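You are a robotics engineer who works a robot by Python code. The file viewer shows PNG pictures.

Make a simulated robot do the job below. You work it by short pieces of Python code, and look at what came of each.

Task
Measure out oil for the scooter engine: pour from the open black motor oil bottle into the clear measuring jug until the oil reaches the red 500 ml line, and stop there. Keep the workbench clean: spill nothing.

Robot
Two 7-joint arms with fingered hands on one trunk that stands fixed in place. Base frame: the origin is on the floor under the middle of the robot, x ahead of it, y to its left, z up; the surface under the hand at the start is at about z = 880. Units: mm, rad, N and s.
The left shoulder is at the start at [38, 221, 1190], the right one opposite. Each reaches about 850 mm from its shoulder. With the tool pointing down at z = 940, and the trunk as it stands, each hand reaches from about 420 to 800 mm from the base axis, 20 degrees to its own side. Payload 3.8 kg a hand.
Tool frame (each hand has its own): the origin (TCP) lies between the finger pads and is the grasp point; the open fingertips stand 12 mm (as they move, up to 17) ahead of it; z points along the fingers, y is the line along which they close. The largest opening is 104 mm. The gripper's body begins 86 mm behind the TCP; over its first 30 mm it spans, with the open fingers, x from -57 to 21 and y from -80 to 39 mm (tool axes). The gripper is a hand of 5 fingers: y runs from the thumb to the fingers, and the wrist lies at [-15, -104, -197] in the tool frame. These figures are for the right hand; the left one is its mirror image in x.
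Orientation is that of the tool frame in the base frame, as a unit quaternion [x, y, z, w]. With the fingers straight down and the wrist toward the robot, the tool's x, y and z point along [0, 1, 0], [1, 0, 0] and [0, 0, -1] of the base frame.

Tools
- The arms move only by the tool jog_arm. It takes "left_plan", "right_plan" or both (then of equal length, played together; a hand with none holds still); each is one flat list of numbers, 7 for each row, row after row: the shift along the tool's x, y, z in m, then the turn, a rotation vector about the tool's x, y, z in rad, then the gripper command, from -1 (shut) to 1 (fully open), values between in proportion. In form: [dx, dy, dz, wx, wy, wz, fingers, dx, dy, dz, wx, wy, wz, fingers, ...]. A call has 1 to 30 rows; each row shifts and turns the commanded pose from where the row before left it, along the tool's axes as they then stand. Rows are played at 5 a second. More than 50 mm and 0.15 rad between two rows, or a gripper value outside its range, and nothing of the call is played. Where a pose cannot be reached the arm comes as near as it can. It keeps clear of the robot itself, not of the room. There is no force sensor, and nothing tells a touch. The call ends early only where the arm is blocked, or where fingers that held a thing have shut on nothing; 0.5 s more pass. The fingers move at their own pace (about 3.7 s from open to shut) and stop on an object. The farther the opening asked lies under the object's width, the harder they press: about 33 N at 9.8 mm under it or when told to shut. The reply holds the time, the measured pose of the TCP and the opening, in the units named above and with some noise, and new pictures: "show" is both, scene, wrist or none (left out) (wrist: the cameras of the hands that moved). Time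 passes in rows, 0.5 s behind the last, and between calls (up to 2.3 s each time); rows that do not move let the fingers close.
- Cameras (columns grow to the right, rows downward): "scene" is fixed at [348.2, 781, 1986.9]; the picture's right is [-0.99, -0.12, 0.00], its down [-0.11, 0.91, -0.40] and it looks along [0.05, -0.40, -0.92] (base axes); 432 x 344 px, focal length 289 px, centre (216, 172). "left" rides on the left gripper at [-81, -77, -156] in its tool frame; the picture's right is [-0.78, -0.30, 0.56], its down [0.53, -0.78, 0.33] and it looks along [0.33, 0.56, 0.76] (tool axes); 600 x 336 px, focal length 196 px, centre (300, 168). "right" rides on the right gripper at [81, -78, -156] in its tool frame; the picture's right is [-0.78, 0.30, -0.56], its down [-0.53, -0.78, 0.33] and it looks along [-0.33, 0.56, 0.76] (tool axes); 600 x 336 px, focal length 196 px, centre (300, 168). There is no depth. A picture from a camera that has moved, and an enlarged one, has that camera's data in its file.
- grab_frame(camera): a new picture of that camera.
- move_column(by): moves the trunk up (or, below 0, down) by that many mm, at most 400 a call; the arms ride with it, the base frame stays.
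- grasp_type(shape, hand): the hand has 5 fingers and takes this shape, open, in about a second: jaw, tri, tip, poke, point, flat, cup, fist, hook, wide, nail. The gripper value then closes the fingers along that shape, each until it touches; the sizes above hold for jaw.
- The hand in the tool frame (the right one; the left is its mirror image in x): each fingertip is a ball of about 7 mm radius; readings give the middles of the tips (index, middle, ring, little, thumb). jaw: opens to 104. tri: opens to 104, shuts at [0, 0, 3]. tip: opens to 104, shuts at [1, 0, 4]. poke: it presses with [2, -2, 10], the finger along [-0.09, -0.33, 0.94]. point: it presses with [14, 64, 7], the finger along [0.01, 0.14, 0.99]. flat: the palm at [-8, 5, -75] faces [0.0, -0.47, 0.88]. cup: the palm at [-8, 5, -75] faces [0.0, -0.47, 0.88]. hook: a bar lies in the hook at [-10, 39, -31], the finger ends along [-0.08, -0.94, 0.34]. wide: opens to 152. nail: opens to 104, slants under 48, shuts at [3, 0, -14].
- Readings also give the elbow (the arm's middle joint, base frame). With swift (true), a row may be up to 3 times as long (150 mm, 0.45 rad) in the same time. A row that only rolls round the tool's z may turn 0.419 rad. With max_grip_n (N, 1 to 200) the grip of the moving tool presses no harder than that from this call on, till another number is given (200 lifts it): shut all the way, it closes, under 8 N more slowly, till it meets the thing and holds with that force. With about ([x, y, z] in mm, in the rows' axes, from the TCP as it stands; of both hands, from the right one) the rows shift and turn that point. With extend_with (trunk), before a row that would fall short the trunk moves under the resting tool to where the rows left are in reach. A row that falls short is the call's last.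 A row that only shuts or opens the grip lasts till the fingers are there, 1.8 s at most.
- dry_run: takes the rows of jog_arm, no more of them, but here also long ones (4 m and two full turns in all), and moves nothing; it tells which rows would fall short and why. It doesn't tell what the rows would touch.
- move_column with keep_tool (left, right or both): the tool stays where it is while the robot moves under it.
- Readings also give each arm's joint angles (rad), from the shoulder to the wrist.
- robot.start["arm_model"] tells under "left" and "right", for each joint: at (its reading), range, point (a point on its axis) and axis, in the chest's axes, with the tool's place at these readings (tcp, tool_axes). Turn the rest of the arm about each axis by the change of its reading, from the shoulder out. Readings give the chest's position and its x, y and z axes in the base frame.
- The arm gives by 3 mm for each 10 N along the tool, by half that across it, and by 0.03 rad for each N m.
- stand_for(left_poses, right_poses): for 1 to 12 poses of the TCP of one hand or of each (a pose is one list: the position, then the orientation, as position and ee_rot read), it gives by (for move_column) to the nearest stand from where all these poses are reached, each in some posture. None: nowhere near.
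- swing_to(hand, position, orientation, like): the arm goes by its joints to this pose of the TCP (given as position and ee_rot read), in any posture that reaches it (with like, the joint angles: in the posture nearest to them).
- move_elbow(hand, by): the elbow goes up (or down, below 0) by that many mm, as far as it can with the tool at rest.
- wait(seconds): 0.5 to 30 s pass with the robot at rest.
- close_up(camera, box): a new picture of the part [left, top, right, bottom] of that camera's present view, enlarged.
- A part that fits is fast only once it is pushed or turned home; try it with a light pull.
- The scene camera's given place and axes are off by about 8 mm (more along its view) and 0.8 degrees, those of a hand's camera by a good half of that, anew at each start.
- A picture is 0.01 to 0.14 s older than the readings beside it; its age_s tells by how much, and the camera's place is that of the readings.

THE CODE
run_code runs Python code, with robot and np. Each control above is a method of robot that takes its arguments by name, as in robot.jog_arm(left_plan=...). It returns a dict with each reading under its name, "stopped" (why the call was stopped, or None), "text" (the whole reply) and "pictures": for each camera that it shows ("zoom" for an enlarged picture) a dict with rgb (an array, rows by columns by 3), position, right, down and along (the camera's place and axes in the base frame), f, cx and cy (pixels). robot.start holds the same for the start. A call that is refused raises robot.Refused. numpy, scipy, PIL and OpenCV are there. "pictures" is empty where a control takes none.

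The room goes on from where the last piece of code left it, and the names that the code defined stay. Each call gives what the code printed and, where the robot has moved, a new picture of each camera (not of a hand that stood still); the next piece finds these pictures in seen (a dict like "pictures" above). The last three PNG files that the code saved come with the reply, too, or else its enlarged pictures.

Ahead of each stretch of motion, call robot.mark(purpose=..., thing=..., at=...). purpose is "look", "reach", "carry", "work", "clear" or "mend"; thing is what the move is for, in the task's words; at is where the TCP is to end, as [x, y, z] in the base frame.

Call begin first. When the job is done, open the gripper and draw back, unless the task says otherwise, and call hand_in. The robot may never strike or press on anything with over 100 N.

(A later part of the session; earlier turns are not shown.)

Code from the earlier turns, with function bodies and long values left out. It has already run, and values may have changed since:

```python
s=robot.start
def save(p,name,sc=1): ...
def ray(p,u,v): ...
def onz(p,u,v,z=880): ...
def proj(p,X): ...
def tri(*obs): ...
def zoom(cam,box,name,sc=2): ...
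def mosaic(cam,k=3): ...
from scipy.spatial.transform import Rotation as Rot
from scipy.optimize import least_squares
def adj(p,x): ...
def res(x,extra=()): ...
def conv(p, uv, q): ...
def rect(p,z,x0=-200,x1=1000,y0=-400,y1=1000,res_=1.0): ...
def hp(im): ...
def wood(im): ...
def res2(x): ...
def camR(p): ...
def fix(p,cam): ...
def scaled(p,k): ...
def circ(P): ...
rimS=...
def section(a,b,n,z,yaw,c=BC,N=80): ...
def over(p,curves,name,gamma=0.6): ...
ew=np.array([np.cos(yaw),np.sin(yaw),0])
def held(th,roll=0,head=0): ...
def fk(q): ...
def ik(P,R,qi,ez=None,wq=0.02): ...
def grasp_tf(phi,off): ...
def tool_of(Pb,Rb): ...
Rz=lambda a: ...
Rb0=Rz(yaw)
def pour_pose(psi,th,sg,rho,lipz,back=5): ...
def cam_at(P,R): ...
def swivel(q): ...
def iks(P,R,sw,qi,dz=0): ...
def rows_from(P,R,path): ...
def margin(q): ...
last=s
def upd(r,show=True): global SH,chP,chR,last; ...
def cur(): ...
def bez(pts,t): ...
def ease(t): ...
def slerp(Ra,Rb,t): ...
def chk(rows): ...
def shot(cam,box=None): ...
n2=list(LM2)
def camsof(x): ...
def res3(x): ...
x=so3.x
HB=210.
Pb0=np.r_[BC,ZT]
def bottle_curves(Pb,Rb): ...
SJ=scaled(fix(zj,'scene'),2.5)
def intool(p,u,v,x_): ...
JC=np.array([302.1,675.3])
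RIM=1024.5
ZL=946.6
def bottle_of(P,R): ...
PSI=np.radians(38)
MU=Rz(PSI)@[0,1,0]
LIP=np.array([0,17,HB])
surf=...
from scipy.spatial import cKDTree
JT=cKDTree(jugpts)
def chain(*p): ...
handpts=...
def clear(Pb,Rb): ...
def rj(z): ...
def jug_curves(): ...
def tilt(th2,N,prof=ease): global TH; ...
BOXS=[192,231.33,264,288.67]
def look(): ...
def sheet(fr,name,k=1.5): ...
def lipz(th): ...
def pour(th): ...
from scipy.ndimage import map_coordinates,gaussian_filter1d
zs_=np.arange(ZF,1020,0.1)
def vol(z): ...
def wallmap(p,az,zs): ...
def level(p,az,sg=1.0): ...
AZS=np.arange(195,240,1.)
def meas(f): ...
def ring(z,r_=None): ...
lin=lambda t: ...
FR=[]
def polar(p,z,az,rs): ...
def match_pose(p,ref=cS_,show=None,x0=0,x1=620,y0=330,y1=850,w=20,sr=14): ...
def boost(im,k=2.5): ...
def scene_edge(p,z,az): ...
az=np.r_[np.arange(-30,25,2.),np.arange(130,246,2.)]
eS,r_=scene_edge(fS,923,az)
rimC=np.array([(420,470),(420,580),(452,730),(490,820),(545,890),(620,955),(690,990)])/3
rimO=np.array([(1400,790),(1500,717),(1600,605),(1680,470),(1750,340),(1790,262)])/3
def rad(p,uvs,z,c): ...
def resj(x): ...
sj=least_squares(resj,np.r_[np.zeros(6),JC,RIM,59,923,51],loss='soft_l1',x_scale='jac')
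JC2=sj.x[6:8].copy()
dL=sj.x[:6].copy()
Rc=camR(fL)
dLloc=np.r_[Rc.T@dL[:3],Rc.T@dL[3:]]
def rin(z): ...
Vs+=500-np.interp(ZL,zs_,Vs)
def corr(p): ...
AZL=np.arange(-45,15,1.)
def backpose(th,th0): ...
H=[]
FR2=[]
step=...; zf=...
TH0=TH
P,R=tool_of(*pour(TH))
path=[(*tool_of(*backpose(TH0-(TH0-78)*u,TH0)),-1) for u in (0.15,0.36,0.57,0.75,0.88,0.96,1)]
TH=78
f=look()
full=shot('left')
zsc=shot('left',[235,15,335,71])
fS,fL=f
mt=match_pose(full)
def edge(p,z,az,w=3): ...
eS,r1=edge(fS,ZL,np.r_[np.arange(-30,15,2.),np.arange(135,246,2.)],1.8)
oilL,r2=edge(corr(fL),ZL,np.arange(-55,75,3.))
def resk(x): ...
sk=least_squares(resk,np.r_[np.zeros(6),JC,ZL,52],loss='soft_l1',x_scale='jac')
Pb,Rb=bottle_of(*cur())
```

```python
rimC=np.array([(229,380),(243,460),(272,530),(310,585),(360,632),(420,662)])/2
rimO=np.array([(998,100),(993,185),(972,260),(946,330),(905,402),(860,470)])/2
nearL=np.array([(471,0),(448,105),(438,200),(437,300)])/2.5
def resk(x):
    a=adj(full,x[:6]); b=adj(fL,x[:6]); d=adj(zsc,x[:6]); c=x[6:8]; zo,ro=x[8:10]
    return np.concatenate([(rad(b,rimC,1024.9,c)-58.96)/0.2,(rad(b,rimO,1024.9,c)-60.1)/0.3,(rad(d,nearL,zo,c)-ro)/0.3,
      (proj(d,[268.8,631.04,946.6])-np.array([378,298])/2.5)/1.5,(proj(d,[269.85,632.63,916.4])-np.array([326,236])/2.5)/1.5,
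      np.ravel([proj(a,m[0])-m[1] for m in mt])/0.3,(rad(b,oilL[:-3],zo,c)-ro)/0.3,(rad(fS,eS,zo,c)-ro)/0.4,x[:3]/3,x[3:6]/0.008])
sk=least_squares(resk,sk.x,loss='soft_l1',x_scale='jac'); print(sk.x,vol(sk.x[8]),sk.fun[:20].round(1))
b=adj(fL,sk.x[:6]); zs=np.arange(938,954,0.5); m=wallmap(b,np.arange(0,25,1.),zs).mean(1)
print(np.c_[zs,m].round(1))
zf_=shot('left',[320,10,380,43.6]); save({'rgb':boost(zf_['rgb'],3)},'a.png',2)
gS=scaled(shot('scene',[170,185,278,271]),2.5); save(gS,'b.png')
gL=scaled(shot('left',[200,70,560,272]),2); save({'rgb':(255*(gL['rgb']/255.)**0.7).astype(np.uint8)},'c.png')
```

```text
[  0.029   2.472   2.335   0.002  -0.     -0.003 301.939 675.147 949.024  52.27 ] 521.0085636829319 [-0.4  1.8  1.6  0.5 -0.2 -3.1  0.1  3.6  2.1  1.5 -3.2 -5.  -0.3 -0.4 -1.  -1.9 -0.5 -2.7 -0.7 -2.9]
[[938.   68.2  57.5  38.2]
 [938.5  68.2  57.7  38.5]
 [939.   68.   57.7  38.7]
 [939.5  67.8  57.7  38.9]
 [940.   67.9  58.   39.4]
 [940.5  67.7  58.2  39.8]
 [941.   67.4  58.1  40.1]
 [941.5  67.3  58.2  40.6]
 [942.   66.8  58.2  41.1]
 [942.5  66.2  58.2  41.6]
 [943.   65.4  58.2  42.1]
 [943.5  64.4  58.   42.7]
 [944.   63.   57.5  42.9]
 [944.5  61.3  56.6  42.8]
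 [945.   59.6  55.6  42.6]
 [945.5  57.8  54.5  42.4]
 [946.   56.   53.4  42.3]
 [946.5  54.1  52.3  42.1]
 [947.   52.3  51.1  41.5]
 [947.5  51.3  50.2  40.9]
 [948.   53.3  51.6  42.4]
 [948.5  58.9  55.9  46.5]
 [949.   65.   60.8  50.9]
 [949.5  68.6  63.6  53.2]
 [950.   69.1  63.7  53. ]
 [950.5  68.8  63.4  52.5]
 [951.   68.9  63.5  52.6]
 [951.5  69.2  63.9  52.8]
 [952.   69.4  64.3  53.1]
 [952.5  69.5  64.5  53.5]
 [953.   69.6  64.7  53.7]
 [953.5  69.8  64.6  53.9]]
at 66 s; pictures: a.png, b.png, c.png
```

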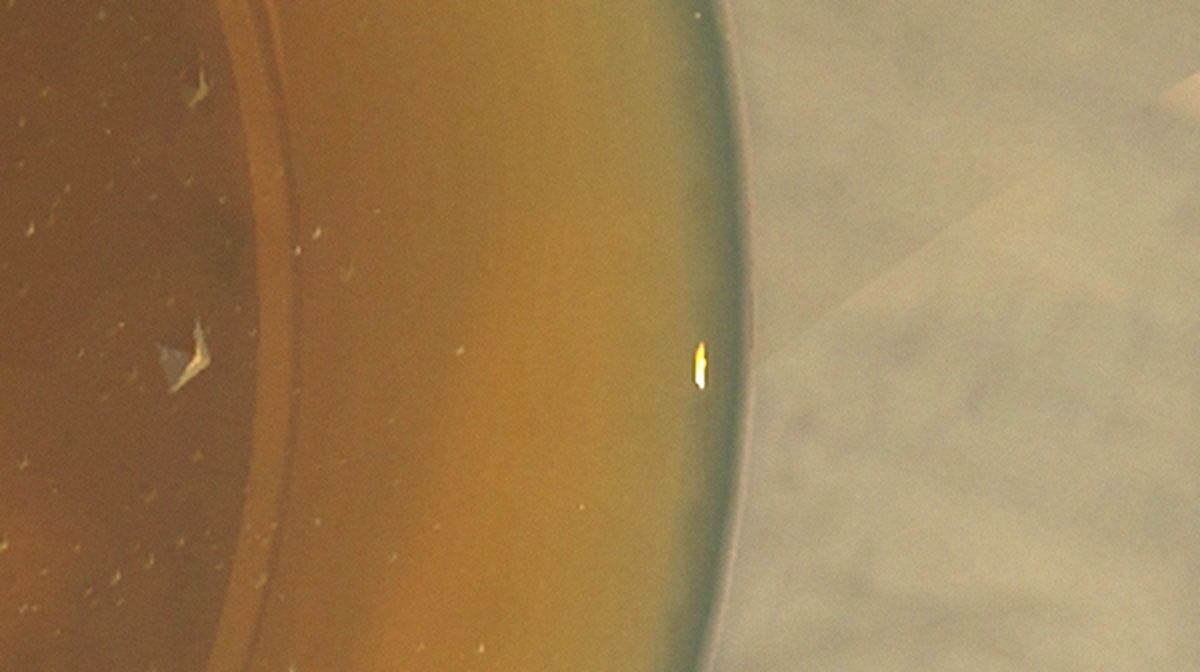

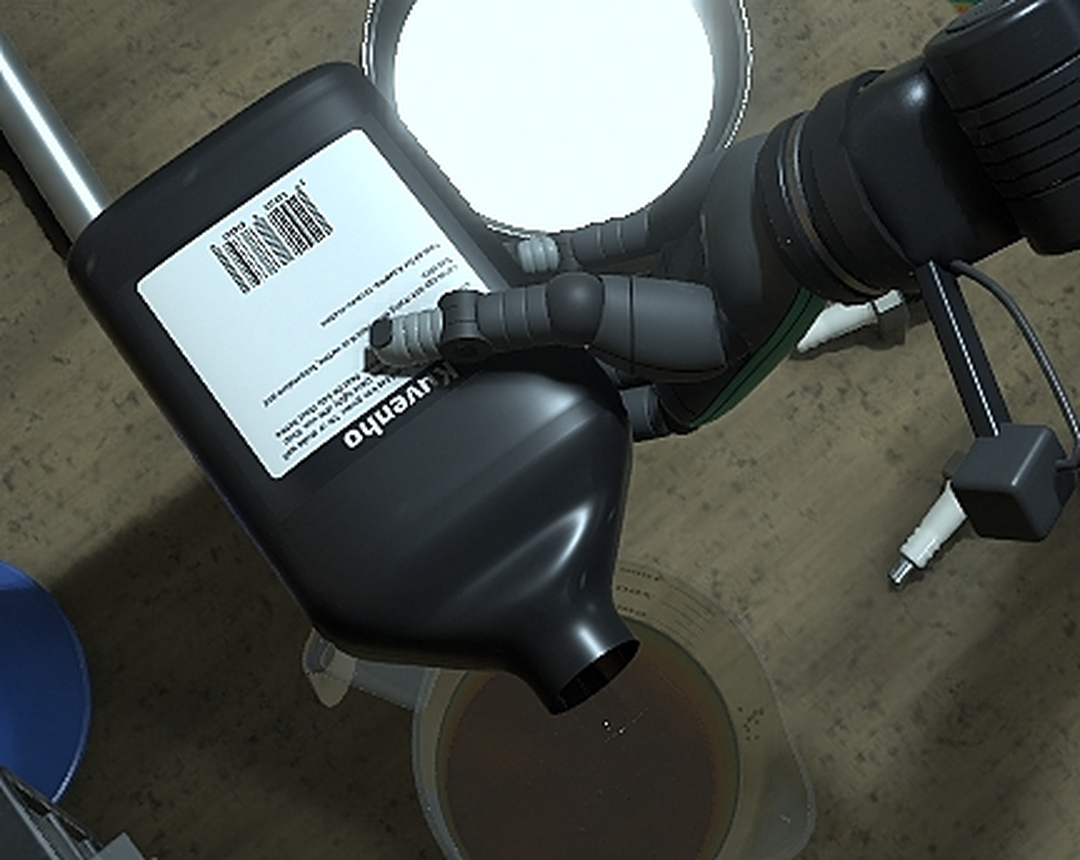

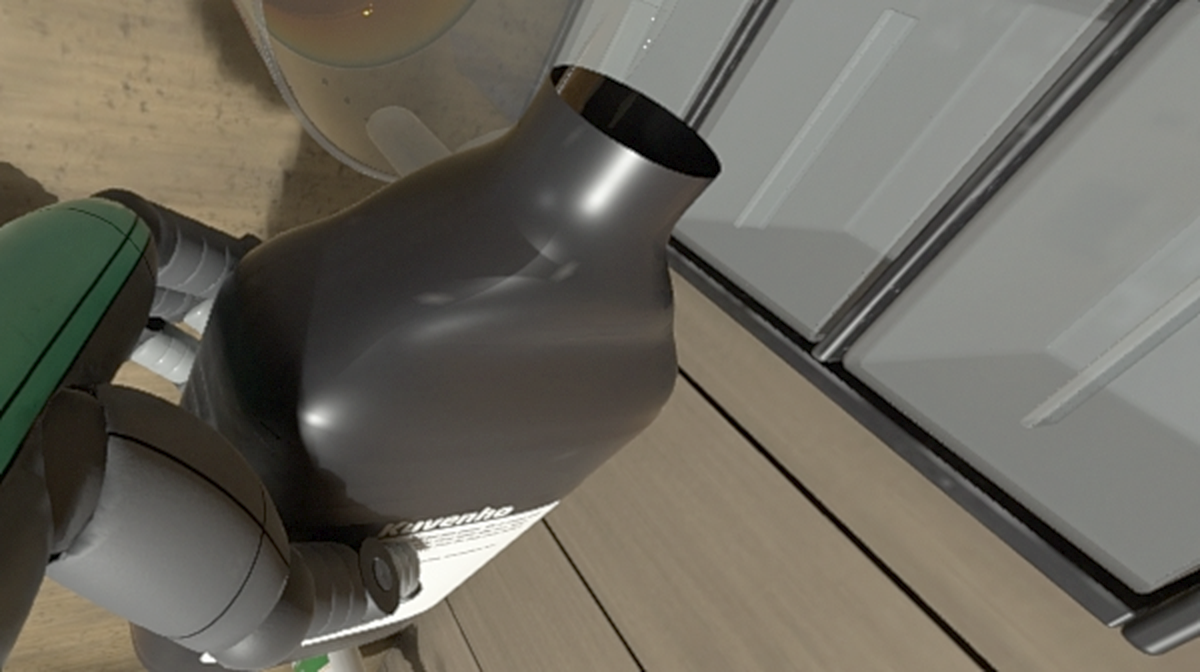

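```python
def fitbottle(obs,Pb,Rb):
    def f(x):
        R_=Rot.from_rotvec(x[3:]).as_matrix()@Rb; P_=Pb+Rb@[0,0,100]+x[:3]-R_@[0,0,100]
        return np.r_[np.ravel([(proj(p,P_+R_@X)-uv)*((P_+R_@X-p['position'])@p['along'])/p['f'] for p,X,uv in obs]),x[:3]/20,x[3:]/0.2]
    so=least_squares(f,np.zeros(6),loss='soft_l1'); x=so.x; R_=Rot.from_rotvec(x[3:]).as_matrix()@Rb
    print('shift',Rb.T@x[:3],'turn',np.degrees(Rb.T@x[3:]),'res',so.fun[:-6].round(1)); return Pb+Rb@[0,0,100]+x[:3]-R_@[0,0,100],R_
MO=[0,0,HB]; NB,FB,NT,FT=[-44,-26.3,31.5],[44,-26.3,31.5],[-44,-26.3,111.5],[44,-26.3,111.5]
gL2=adj(gL,sk.x[:6])
Pb2,Rb2=fitbottle([(gS,MO,(596,677)),(gL2,MO,(637,121)),(gS,FB,(134,285)),(gS,NB,(361,126)),(gS,FT,(275,482)),(gL2,FT,(561,501))],*bottle_of(*cur()))
P,R=cur(); GR=Rb2.T@R; GP=Rb2.T@(P-Pb2); print(GP)
Pe,Re=tool_of(Pb0+[0,0,22],Rb0); N=30
Rt=Rz(PSI).T@Rb2
path=[]
for i in range(1,N+1):
    t=i/N
    Rb_=slerp(Rz(PSI),Rb0,ease((t-0.15)/0.8))@slerp(Rt,np.eye(3),ease(t/0.62))
    path.append((bez([P,P-45*MU+[0,0,35],Pe+[-70,15,75],Pe],ease(t)),Rb_@GR,-1))
rows=rows_from(P,R,path); chk(rows)
cl=np.array([clear(*bottle_of(a,b)) for a,b,_ in path]); print(cl.min(0))
for a,b,_ in path[:14]:
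    pb,rb=bottle_of(a,b); print(round(np.degrees(np.arccos(rb[2,2]))),round(np.linalg.norm((pb+rb@LIP)[:2]-JC)),end=' | ')
d=robot.dry_run(left_plan=rows)['text']; print(d)
assert cl[:,:2].min()>15 and d.startswith('every')
robot.mark(purpose='carry',thing='black motor oil bottle',at=[round(float(v)) for v in Pe])
r=upd(robot.jog_arm(left_plan=rows)); print(Pe,r['left_fingertips'])
Pb,Rb=bottle_of(*cur())
hL=scaled(shot('left',[200,70,560,272]),2);hR=scaled(shot('right',[0,15,200,127]),2);hS=scaled(shot('scene',[108,163,180,220]),2.5)
over(hL,bottle_curves(Pb,Rb),'a.png',0.7);over(hR,bottle_curves(Pb,Rb),'b.png',0.7);over(hS,bottle_curves(Pb,Rb),'c.png',0.7)
```

```text
shift [ 2.787 -5.281  6.203] turn [-2.648 -4.013  3.181] res [-1.2 -0.8 -0.4  0.3  0.6  0.3  0.4  0.1  0.2  0.   1.2 -0.3]
[-15.921   4.75   98.934]
30 rows; max step 17.518578358435736 0.12258514802238578
[29. 31. 90. 22.]
80 12 | 78 14 | 75 17 | 71 21 | 67 28 | 61 37 | 55 49 | 49 64 | 42 83 | 36 104 | 30 127 | 23 152 | 18 177 | 12 202 | every row is in reach
left fingertips at the last pose, as now bent (base frame): [[654.0, 527.0, 1006.0], [645.0, 528.0, 990.0], [633.0, 532.0, 979.0], [613.0, 530.0, 972.0], [635.0, 464.0, 1000.0]]
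None 72.0 [640.1, 499.0, 1001.3] [0.117, 0.866, -0.037, 0.484] 37.9 [0.342, 0.677, -0.164, 1.297, -0.094, -0.607, 2.049] [116.0, 399.1, 1106.7] [-24.0, 1.0, 1315.8]
[ 638.828  498.136 1000.734] [[-7.4, 29.1, 3.6], [10.7, 29.8, 5.0], [27.0, 29.7, -0.2], [42.8, 22.8, -12.2], [-3.6, -35.0, 3.0]]
at 72 s; pictures: scene, left, a.png, b.png, c.png
```

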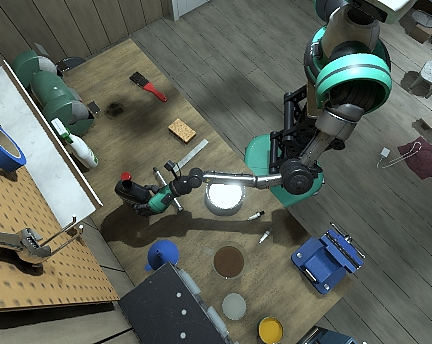

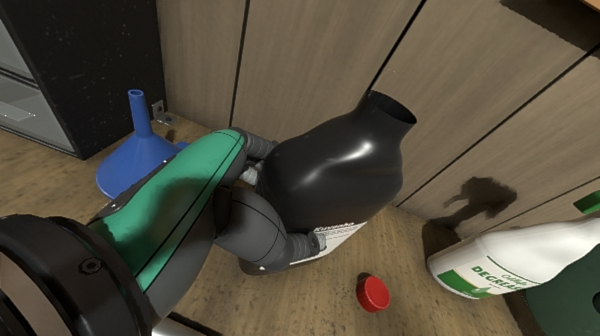

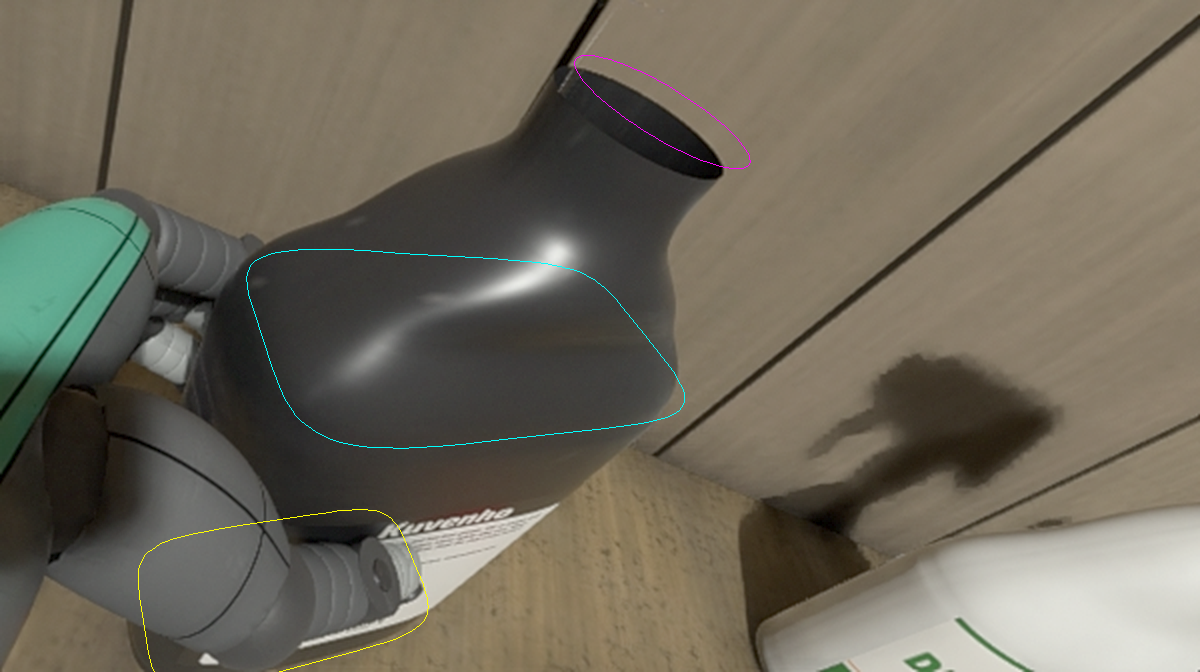

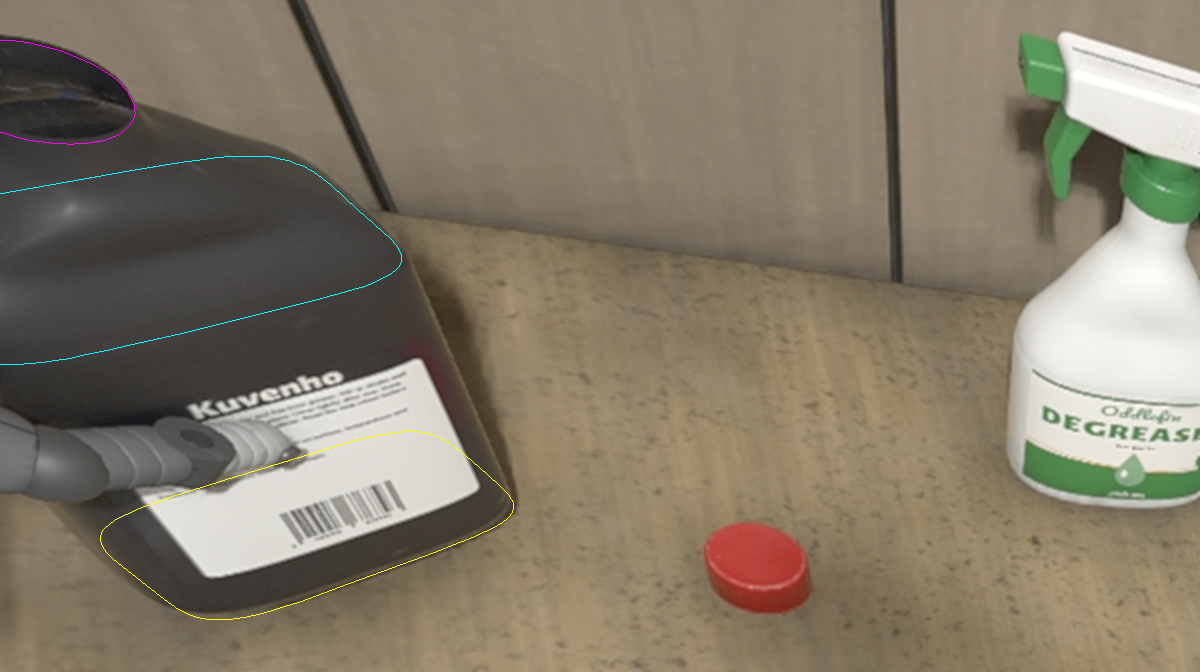

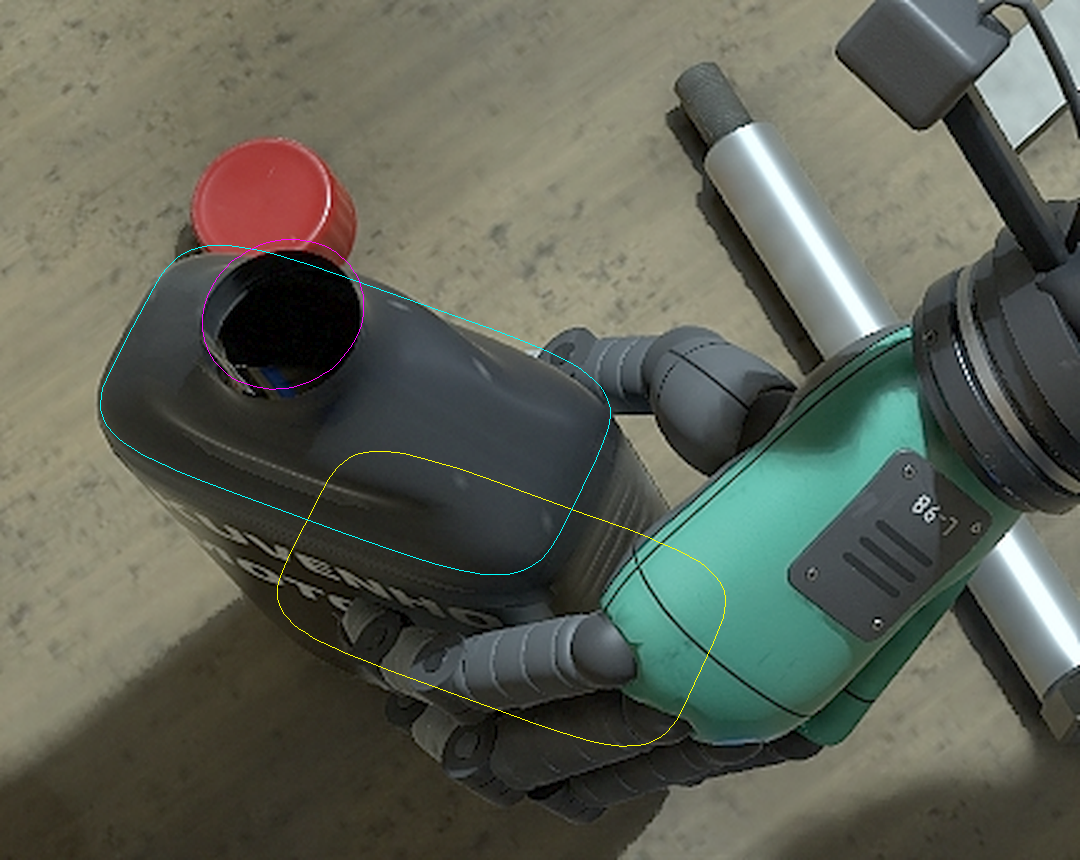

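```python
Pa,Ra=fitbottle([(hS,MO,(318,348)),(hR,FT,(446,401)),(hR,FB,(504,523)),(hR,NB,(246,617)),(hR,MO,(84,157))],Pb0,Rb0)
Pn,Rn=fitbottle([(hS,MO,(283,324)),(hR,FT,(421,357)),(hR,FB,(481,491)),(hR,NB,(208,579)),(hR,MO,(33,88))],Pb,Rb)
print(Pa-Pb0,Pn-Pb0,np.degrees(Rot.from_matrix(Rn@Ra.T).as_rotvec()))
gap=(Pn-Pa)[2]; print(gap); assert 16<gap<27
P,R=cur(); Pe=P+[-1,-1.5,-(gap+0.8)]; N=7
path=[(P+(Pe-P)*ease((i/N)**0.8),R,-1) for i in range(1,N+1)]
robot.mark(purpose='carry',thing='black motor oil bottle',at=[round(float(v)) for v in Pe])
r=upd(robot.jog_arm(left_plan=rows_from(P,R,path))); print(Pe)
hR=scaled(shot('right',[0,15,200,127]),2);hS=scaled(shot('scene',[108,163,180,220]),2.5)
over(hR,bottle_curves(Pb0,Rb0),'b.png',0.7);over(hS,bottle_curves(Pb0,Rb0),'c.png',0.7); over(scaled(shot('left',[200,70,560,272]),2),[],'a.png',0.7)
```

```text
shift [ 1.04  -0.854 -0.035] turn [-0.432  0.029 -0.222] res [-1.1 -0.3 -0.2 -0.1  0.1  0.1 -0.  -0.  -0.4  1. ]
shift [-0.217  1.152 -1.054] turn [-0.405  0.273 -0.978] res [-0.8 -0.2 -0.5  0.4  0.4 -0.6 -0.2  0.3 -0.2  0.4]
[ 0.586 -1.795 -0.032] [ 0.784  1.755 21.506] [ 0.257  0.175 -0.808]
21.537536174773436
None 73.6 [638.8, 495.8, 980.5] [0.118, 0.865, -0.036, 0.486] 38.3 [0.335, 0.634, -0.15, 1.246, -0.159, -0.559, 2.073] [116.4, 388.8, 1097.2] [-26.1, 0.3, 1317.4]
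[639.1   497.5   978.962]
at 74 s; pictures: scene, left, b.png, c.png, a.png
```

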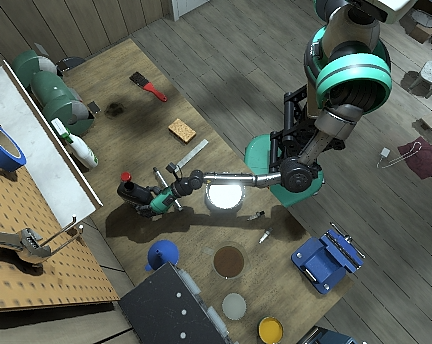

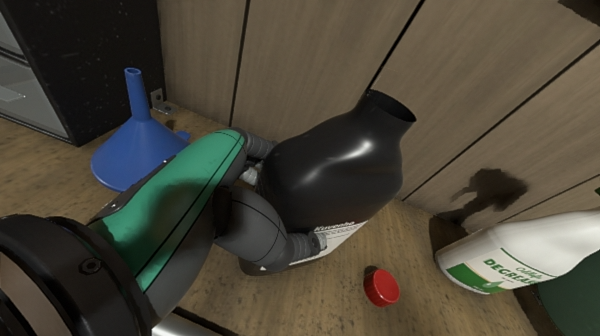

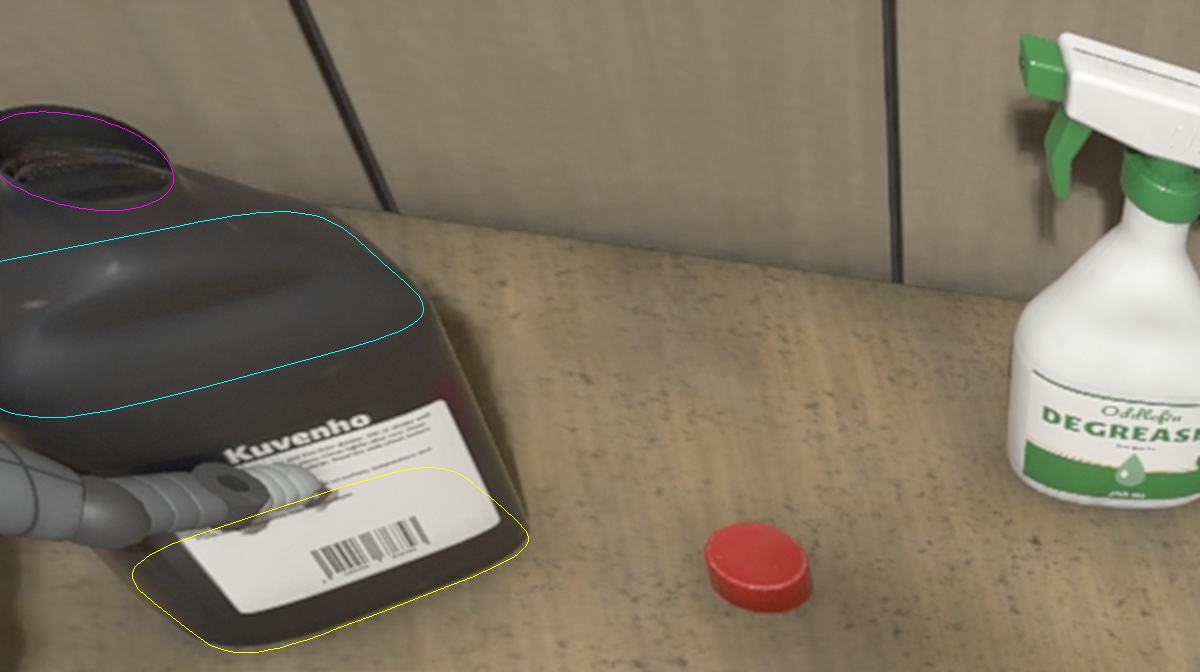

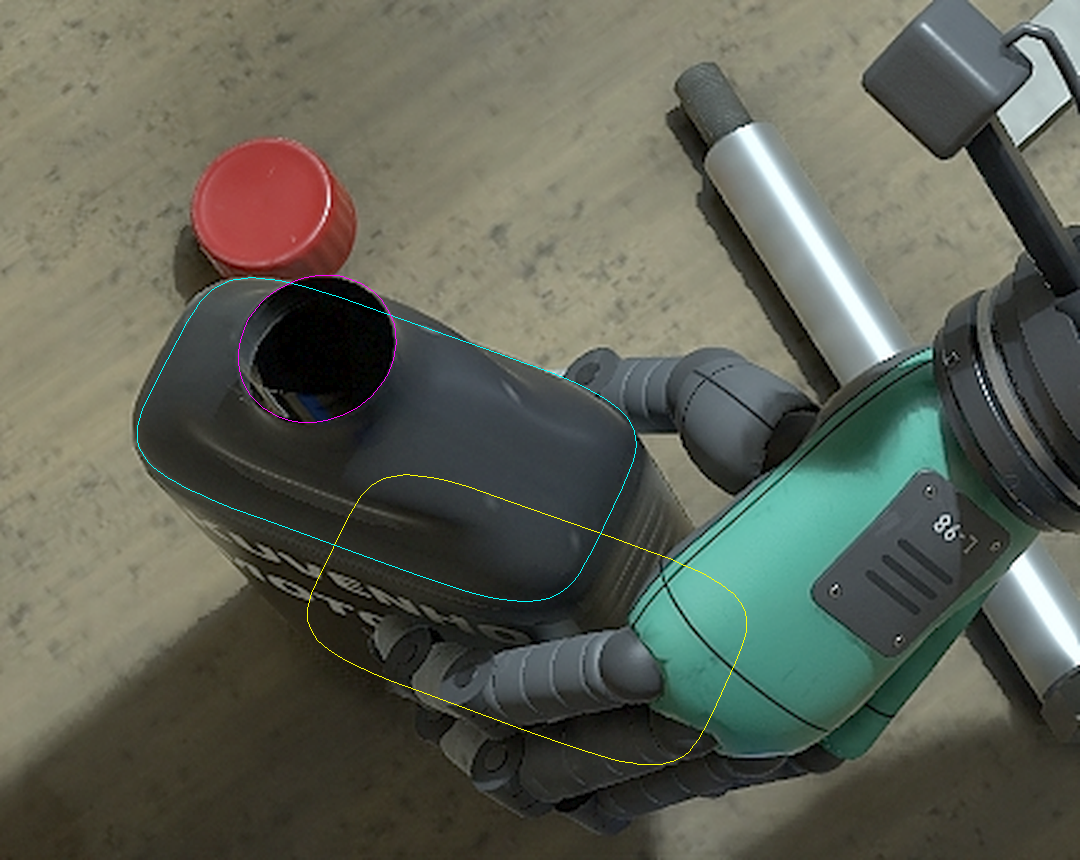

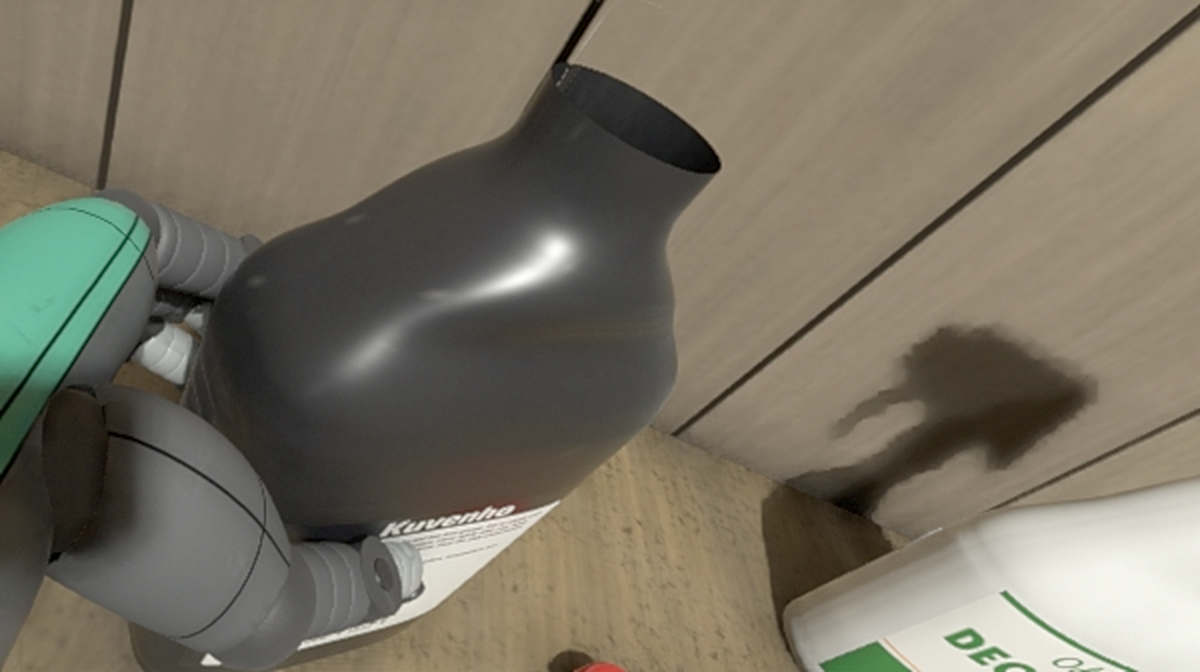

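```python
P,R=cur(); Pe=np.array([435,480,1045.]); Re=Rz(np.radians(18))@R; N=14
c=cam_at(Pe,Re); uv=proj(c,[280,625,ZL]); print(c['position'],uv)
path=[(P,R,1)]+[(bez([P,P-130*ew+[0,0,15],Pe+[35,30,-10],Pe],ease(i/N)),slerp(R,Re,ease((i/N-0.35)/0.65)),1) for i in range(1,N+1)]
rows=rows_from(P,R,path); chk(rows)
box=np.array([[a,b,c_] for a in(-24,17,58) for b in(-68,0,74) for c_ in(11,-40,-90,-129)],float)
m=min(JT.query(box@b.T+a)[0].min() for a,b,_ in path); d=robot.dry_run(left_plan=rows)['text']; print(m,d)
assert m>40 and d.startswith('every')
robot.mark(purpose='clear',thing='black motor oil bottle',at=[round(float(v)) for v in Pe])
r=upd(robot.jog_arm(left_plan=rows))
u0=float(np.clip(uv[0]-55,0,480));v0=float(np.clip(uv[1]-33,0,268))
zf=shot('left',[u0,v0,u0+120,v0+67.2]); over(scaled(zf,2.5),[],'a.png',0.8)
over(scaled(shot('scene',[110,160,300,311]),3),bottle_curves(Pb0,Rb0)[2:]+jug_curves()[:1],'b.png',0.8)
save(shot('scene',BOXS),'c.png',2.5)
```

```text
[ 352.106  391.47  1187.807] [149.219 156.946]
15 rows; max step 26.162109976509328 0.05156979385473395
26.527436633756473 every row is in reach
left fingertips at the last pose, as now bent (base frame): [[439.0, 511.0, 1049.0], [431.0, 511.0, 1034.0], [418.0, 511.0, 1023.0], [400.0, 502.0, 1015.0], [442.0, 446.0, 1044.0]]
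Traceback (most recent call last):
  File "code37", line 8, in <module>
    assert m>40 and d.startswith('every')
           ^^^^^^^^^^^^^^^^^^^^^^^^^^^^^^
AssertionError
at 74 s; pictures: scene
```

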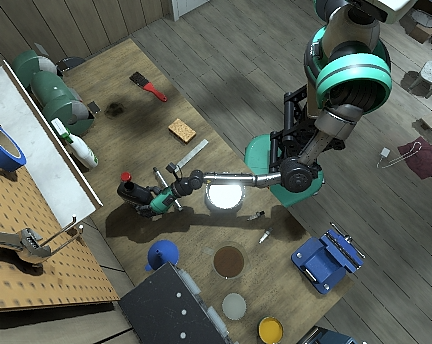

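```python
Pe=np.array([445,445,1050.]); Re=Rz(np.radians(24))@R
c=cam_at(Pe,Re); uv=proj(c,[280,625,ZL]); print(c['position'],uv)
path=[(P,R,1)]+[(bez([P,P-140*ew+[0,0,15],Pe+[35,45,-10],Pe],ease(i/N)),slerp(R,Re,ease((i/N-0.35)/0.65)),1) for i in range(1,N+1)]
rows=rows_from(P,R,path); chk(rows)
m=min(JT.query(box@b.T+a)[0].min() for a,b,_ in path); d=robot.dry_run(left_plan=rows)['text']
BT=cKDTree(surf@Rb0.T+Pb0); tips=np.array(s['left_fingertips']); mb=min(BT.query(tips@b.T+a)[0].min()-7 for a,b,_ in path); print(m,mb,d)
assert m>40 and mb>10 and d.startswith('every')
robot.mark(purpose='clear',thing='black motor oil bottle',at=[round(float(v)) for v in Pe])
r=upd(robot.jog_arm(left_plan=rows))
u0=float(np.clip(uv[0]-55,0,480));v0=float(np.clip(uv[1]-33,0,268))
zf=shot('left',[u0,v0,u0+120,v0+67.2]); over(scaled(zf,2.5),[],'a.png',0.8)
over(scaled(shot('scene',[110,160,300,311]),3),bottle_curves(Pb0,Rb0)[2:]+jug_curves()[:1],'b.png',0.8)
save(shot('scene',BOXS),'c.png',2.5)
```

```text
[ 371.814  348.29  1192.807] [164.585 136.906]
15 rows; max step 25.70466844816113 0.06875972513964526
33.83708345691273 21.80446909743983 every row is in reach
left fingertips at the last pose, as now bent (base frame): [[446.0, 476.0, 1054.0], [438.0, 475.0, 1039.0], [425.0, 474.0, 1028.0], [408.0, 463.0, 1020.0], [456.0, 412.0, 1049.0]]
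Traceback (most recent call last):
  File "code38", line 8, in <module>
    assert m>40 and mb>10 and d.startswith('every')
           ^^^^^^^^^^^^^^^^^^^^^^^^^^^^^^^^^^^^^^^^
AssertionError
at 74 s; pictures: scene
```

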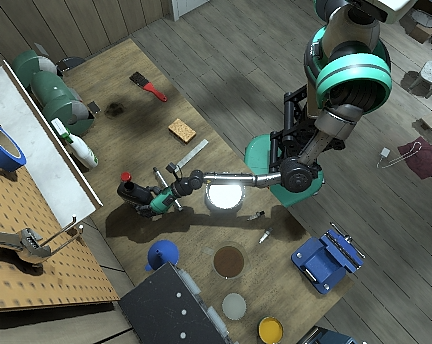

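```python
oh=np.vstack([handpts,chain((11,38,-88),(11,66,-42),(12,60,4)),chain((28,35,-90),(28,66,-45),(28,61,0)),chain((48,20,-95),(45,50,-50),(44,58,-19))])
m=min(JT.query(oh@b.T+a)[0].min()-12 for a,b,_ in path); print(m)
assert m>40
robot.mark(purpose='clear',thing='black motor oil bottle',at=[round(float(v)) for v in Pe])
r=upd(robot.jog_arm(left_plan=rows))
u0=float(np.clip(uv[0]-55,0,480));v0=float(np.clip(uv[1]-33,0,268))
zf=shot('left',[u0,v0,u0+120,v0+67.2]); over(scaled(zf,2.5),[],'a.png',0.8)
over(scaled(shot('scene',[110,160,300,311]),3),bottle_curves(Pb0,Rb0)[2:]+jug_curves()[:1],'b.png',0.8)
save(shot('scene',BOXS),'c.png',2.5)
```

```text
76.34839853344086
None 78.5 [443.3, 445.6, 1050.6] [-0.067, 0.872, 0.068, 0.48] 103.8 [-0.251, 0.529, 0.073, 2.18, -0.504, -1.346, 2.302] [-19.7, 368.7, 1066.6] [-25.9, 0.3, 1317.0]
at 79 s; pictures: scene, left, a.png, b.png, c.png
```

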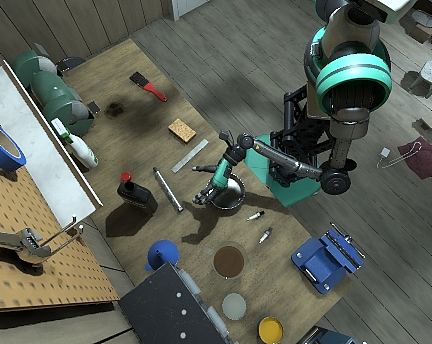

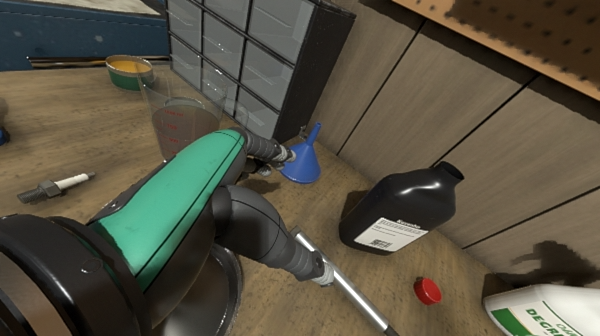

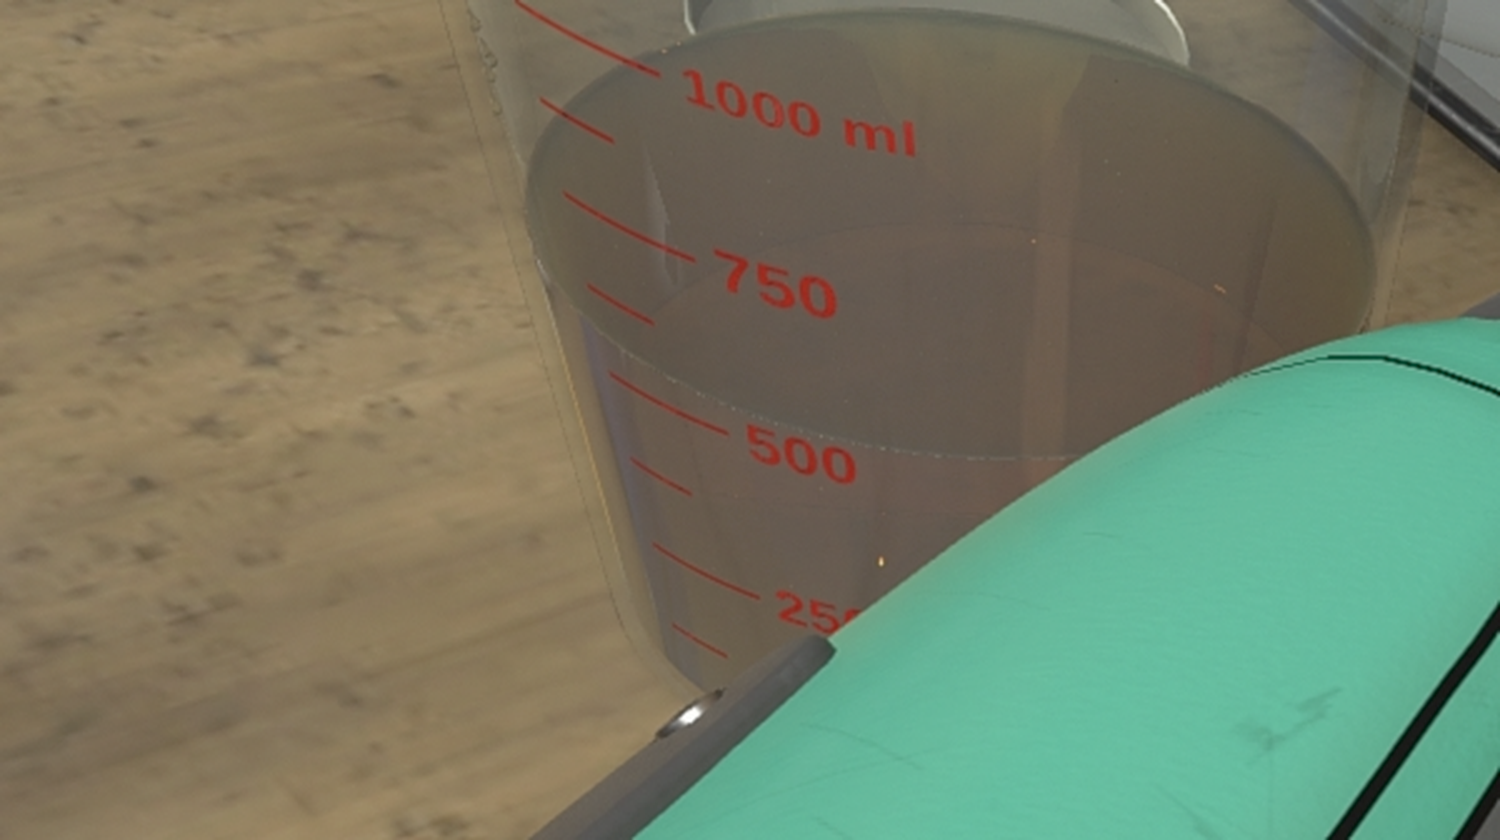

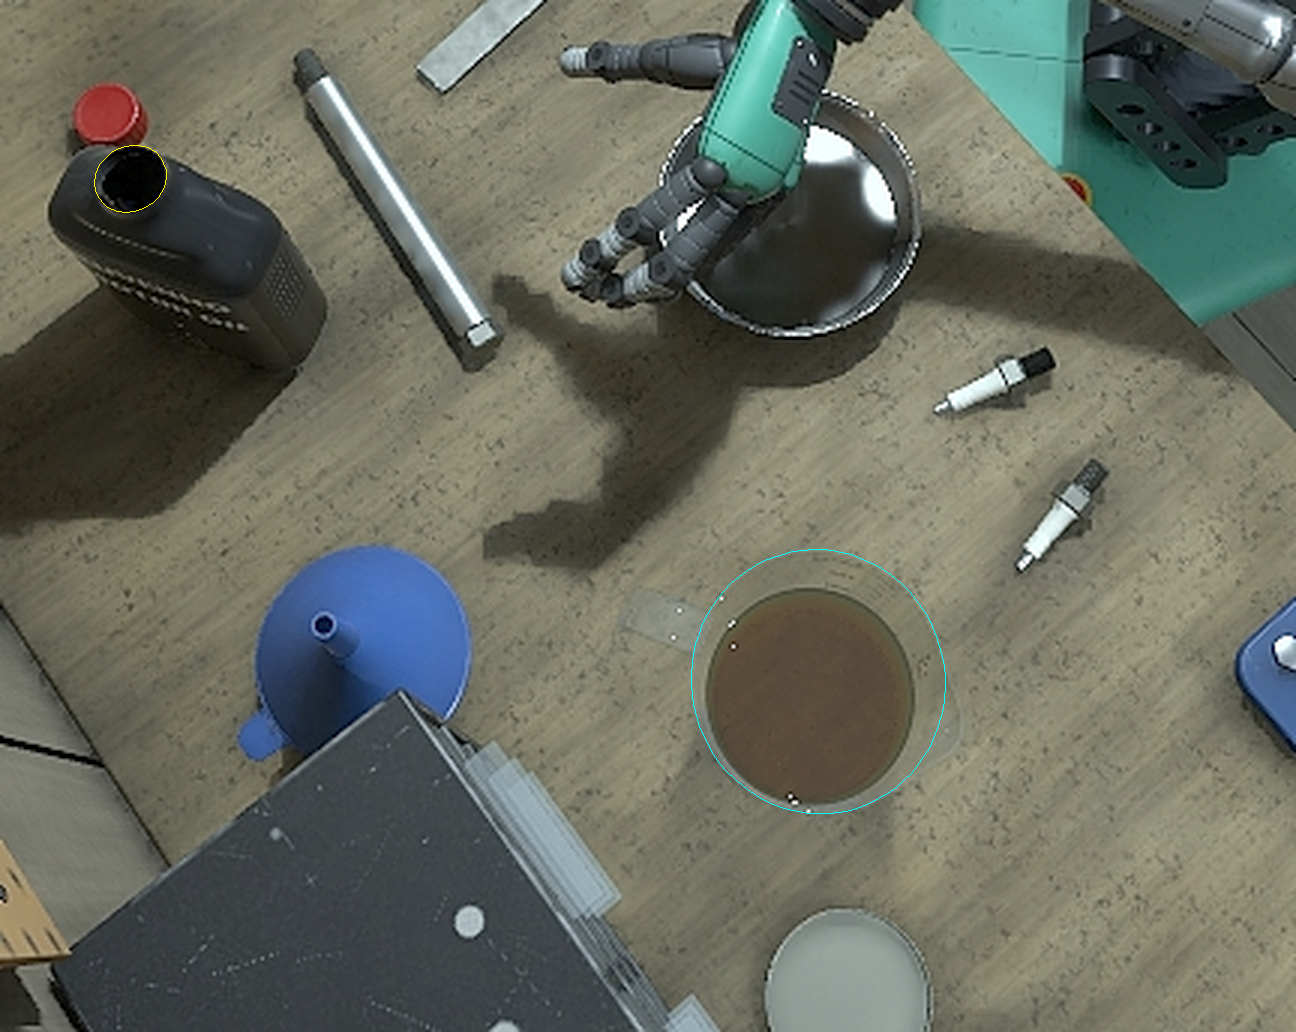

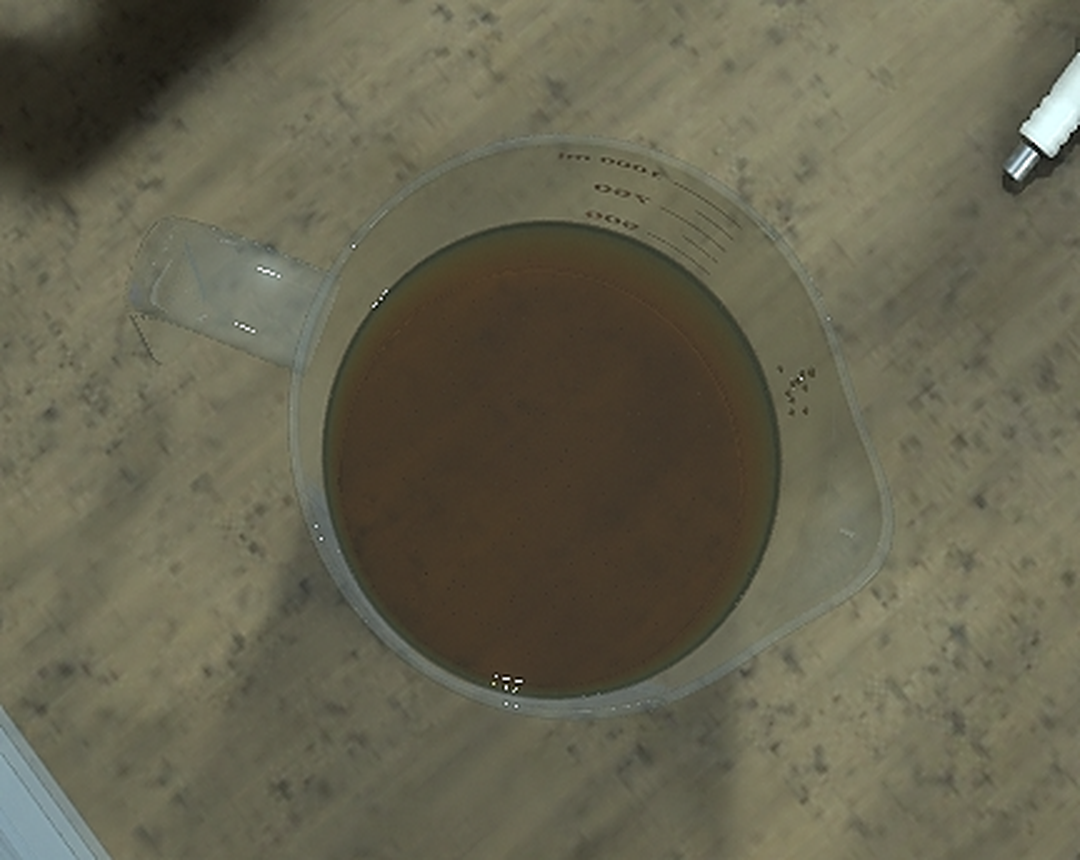

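```python
ZFp=scaled(zf,2.5)
oil=[(531,180),(560,112),(665,46),(800,14),(950,9),(1100,35),(1250,103),(1350,195),(1376,280),(590,325),(670,380),(770,423),(900,451),(1020,459)]
def rr(x):
    p=adj(ZFp,x[:6])
    return np.r_[(rad(p,oil,x[6],JC2)-52.3)/0.3,np.ravel([proj(p,X)-uv for X,uv in (([284.33,622.9,946.65],(727,433)),([268.8,631.04,946.6],(610,374)),([284.89,624.84,916.55],(760,598)),([269.85,632.63,916.45],(654,545)))])/2,x[:3]/3,x[3:6]/0.008]
so=least_squares(rr,np.r_[np.zeros(6),948],x_scale='jac'); print(so.x,so.fun.round(1),'meniscus top over line, mm:',so.x[6]-ZL,vol(so.x[6]))
```

```text
[ -0.731   1.811   2.526  -0.006   0.004  -0.005 948.526] [-1.   1.1  0.1 -0.7  1.3  1.5 -2.3 -1.   1.5  0.6  0.3  0.8 -0.3 -0.2  1.6  1.7 -1.5  0.   0.8 -0.2 -2.1 -1.5 -0.2  0.6  0.8 -0.7  0.5 -0.6] meniscus top over line, mm: 1.9259884675500416 516.6823288570406
at 79 s; pictures: none, as the robot has not moved
```

Request:
hand_in()

```text
Handed in.
```

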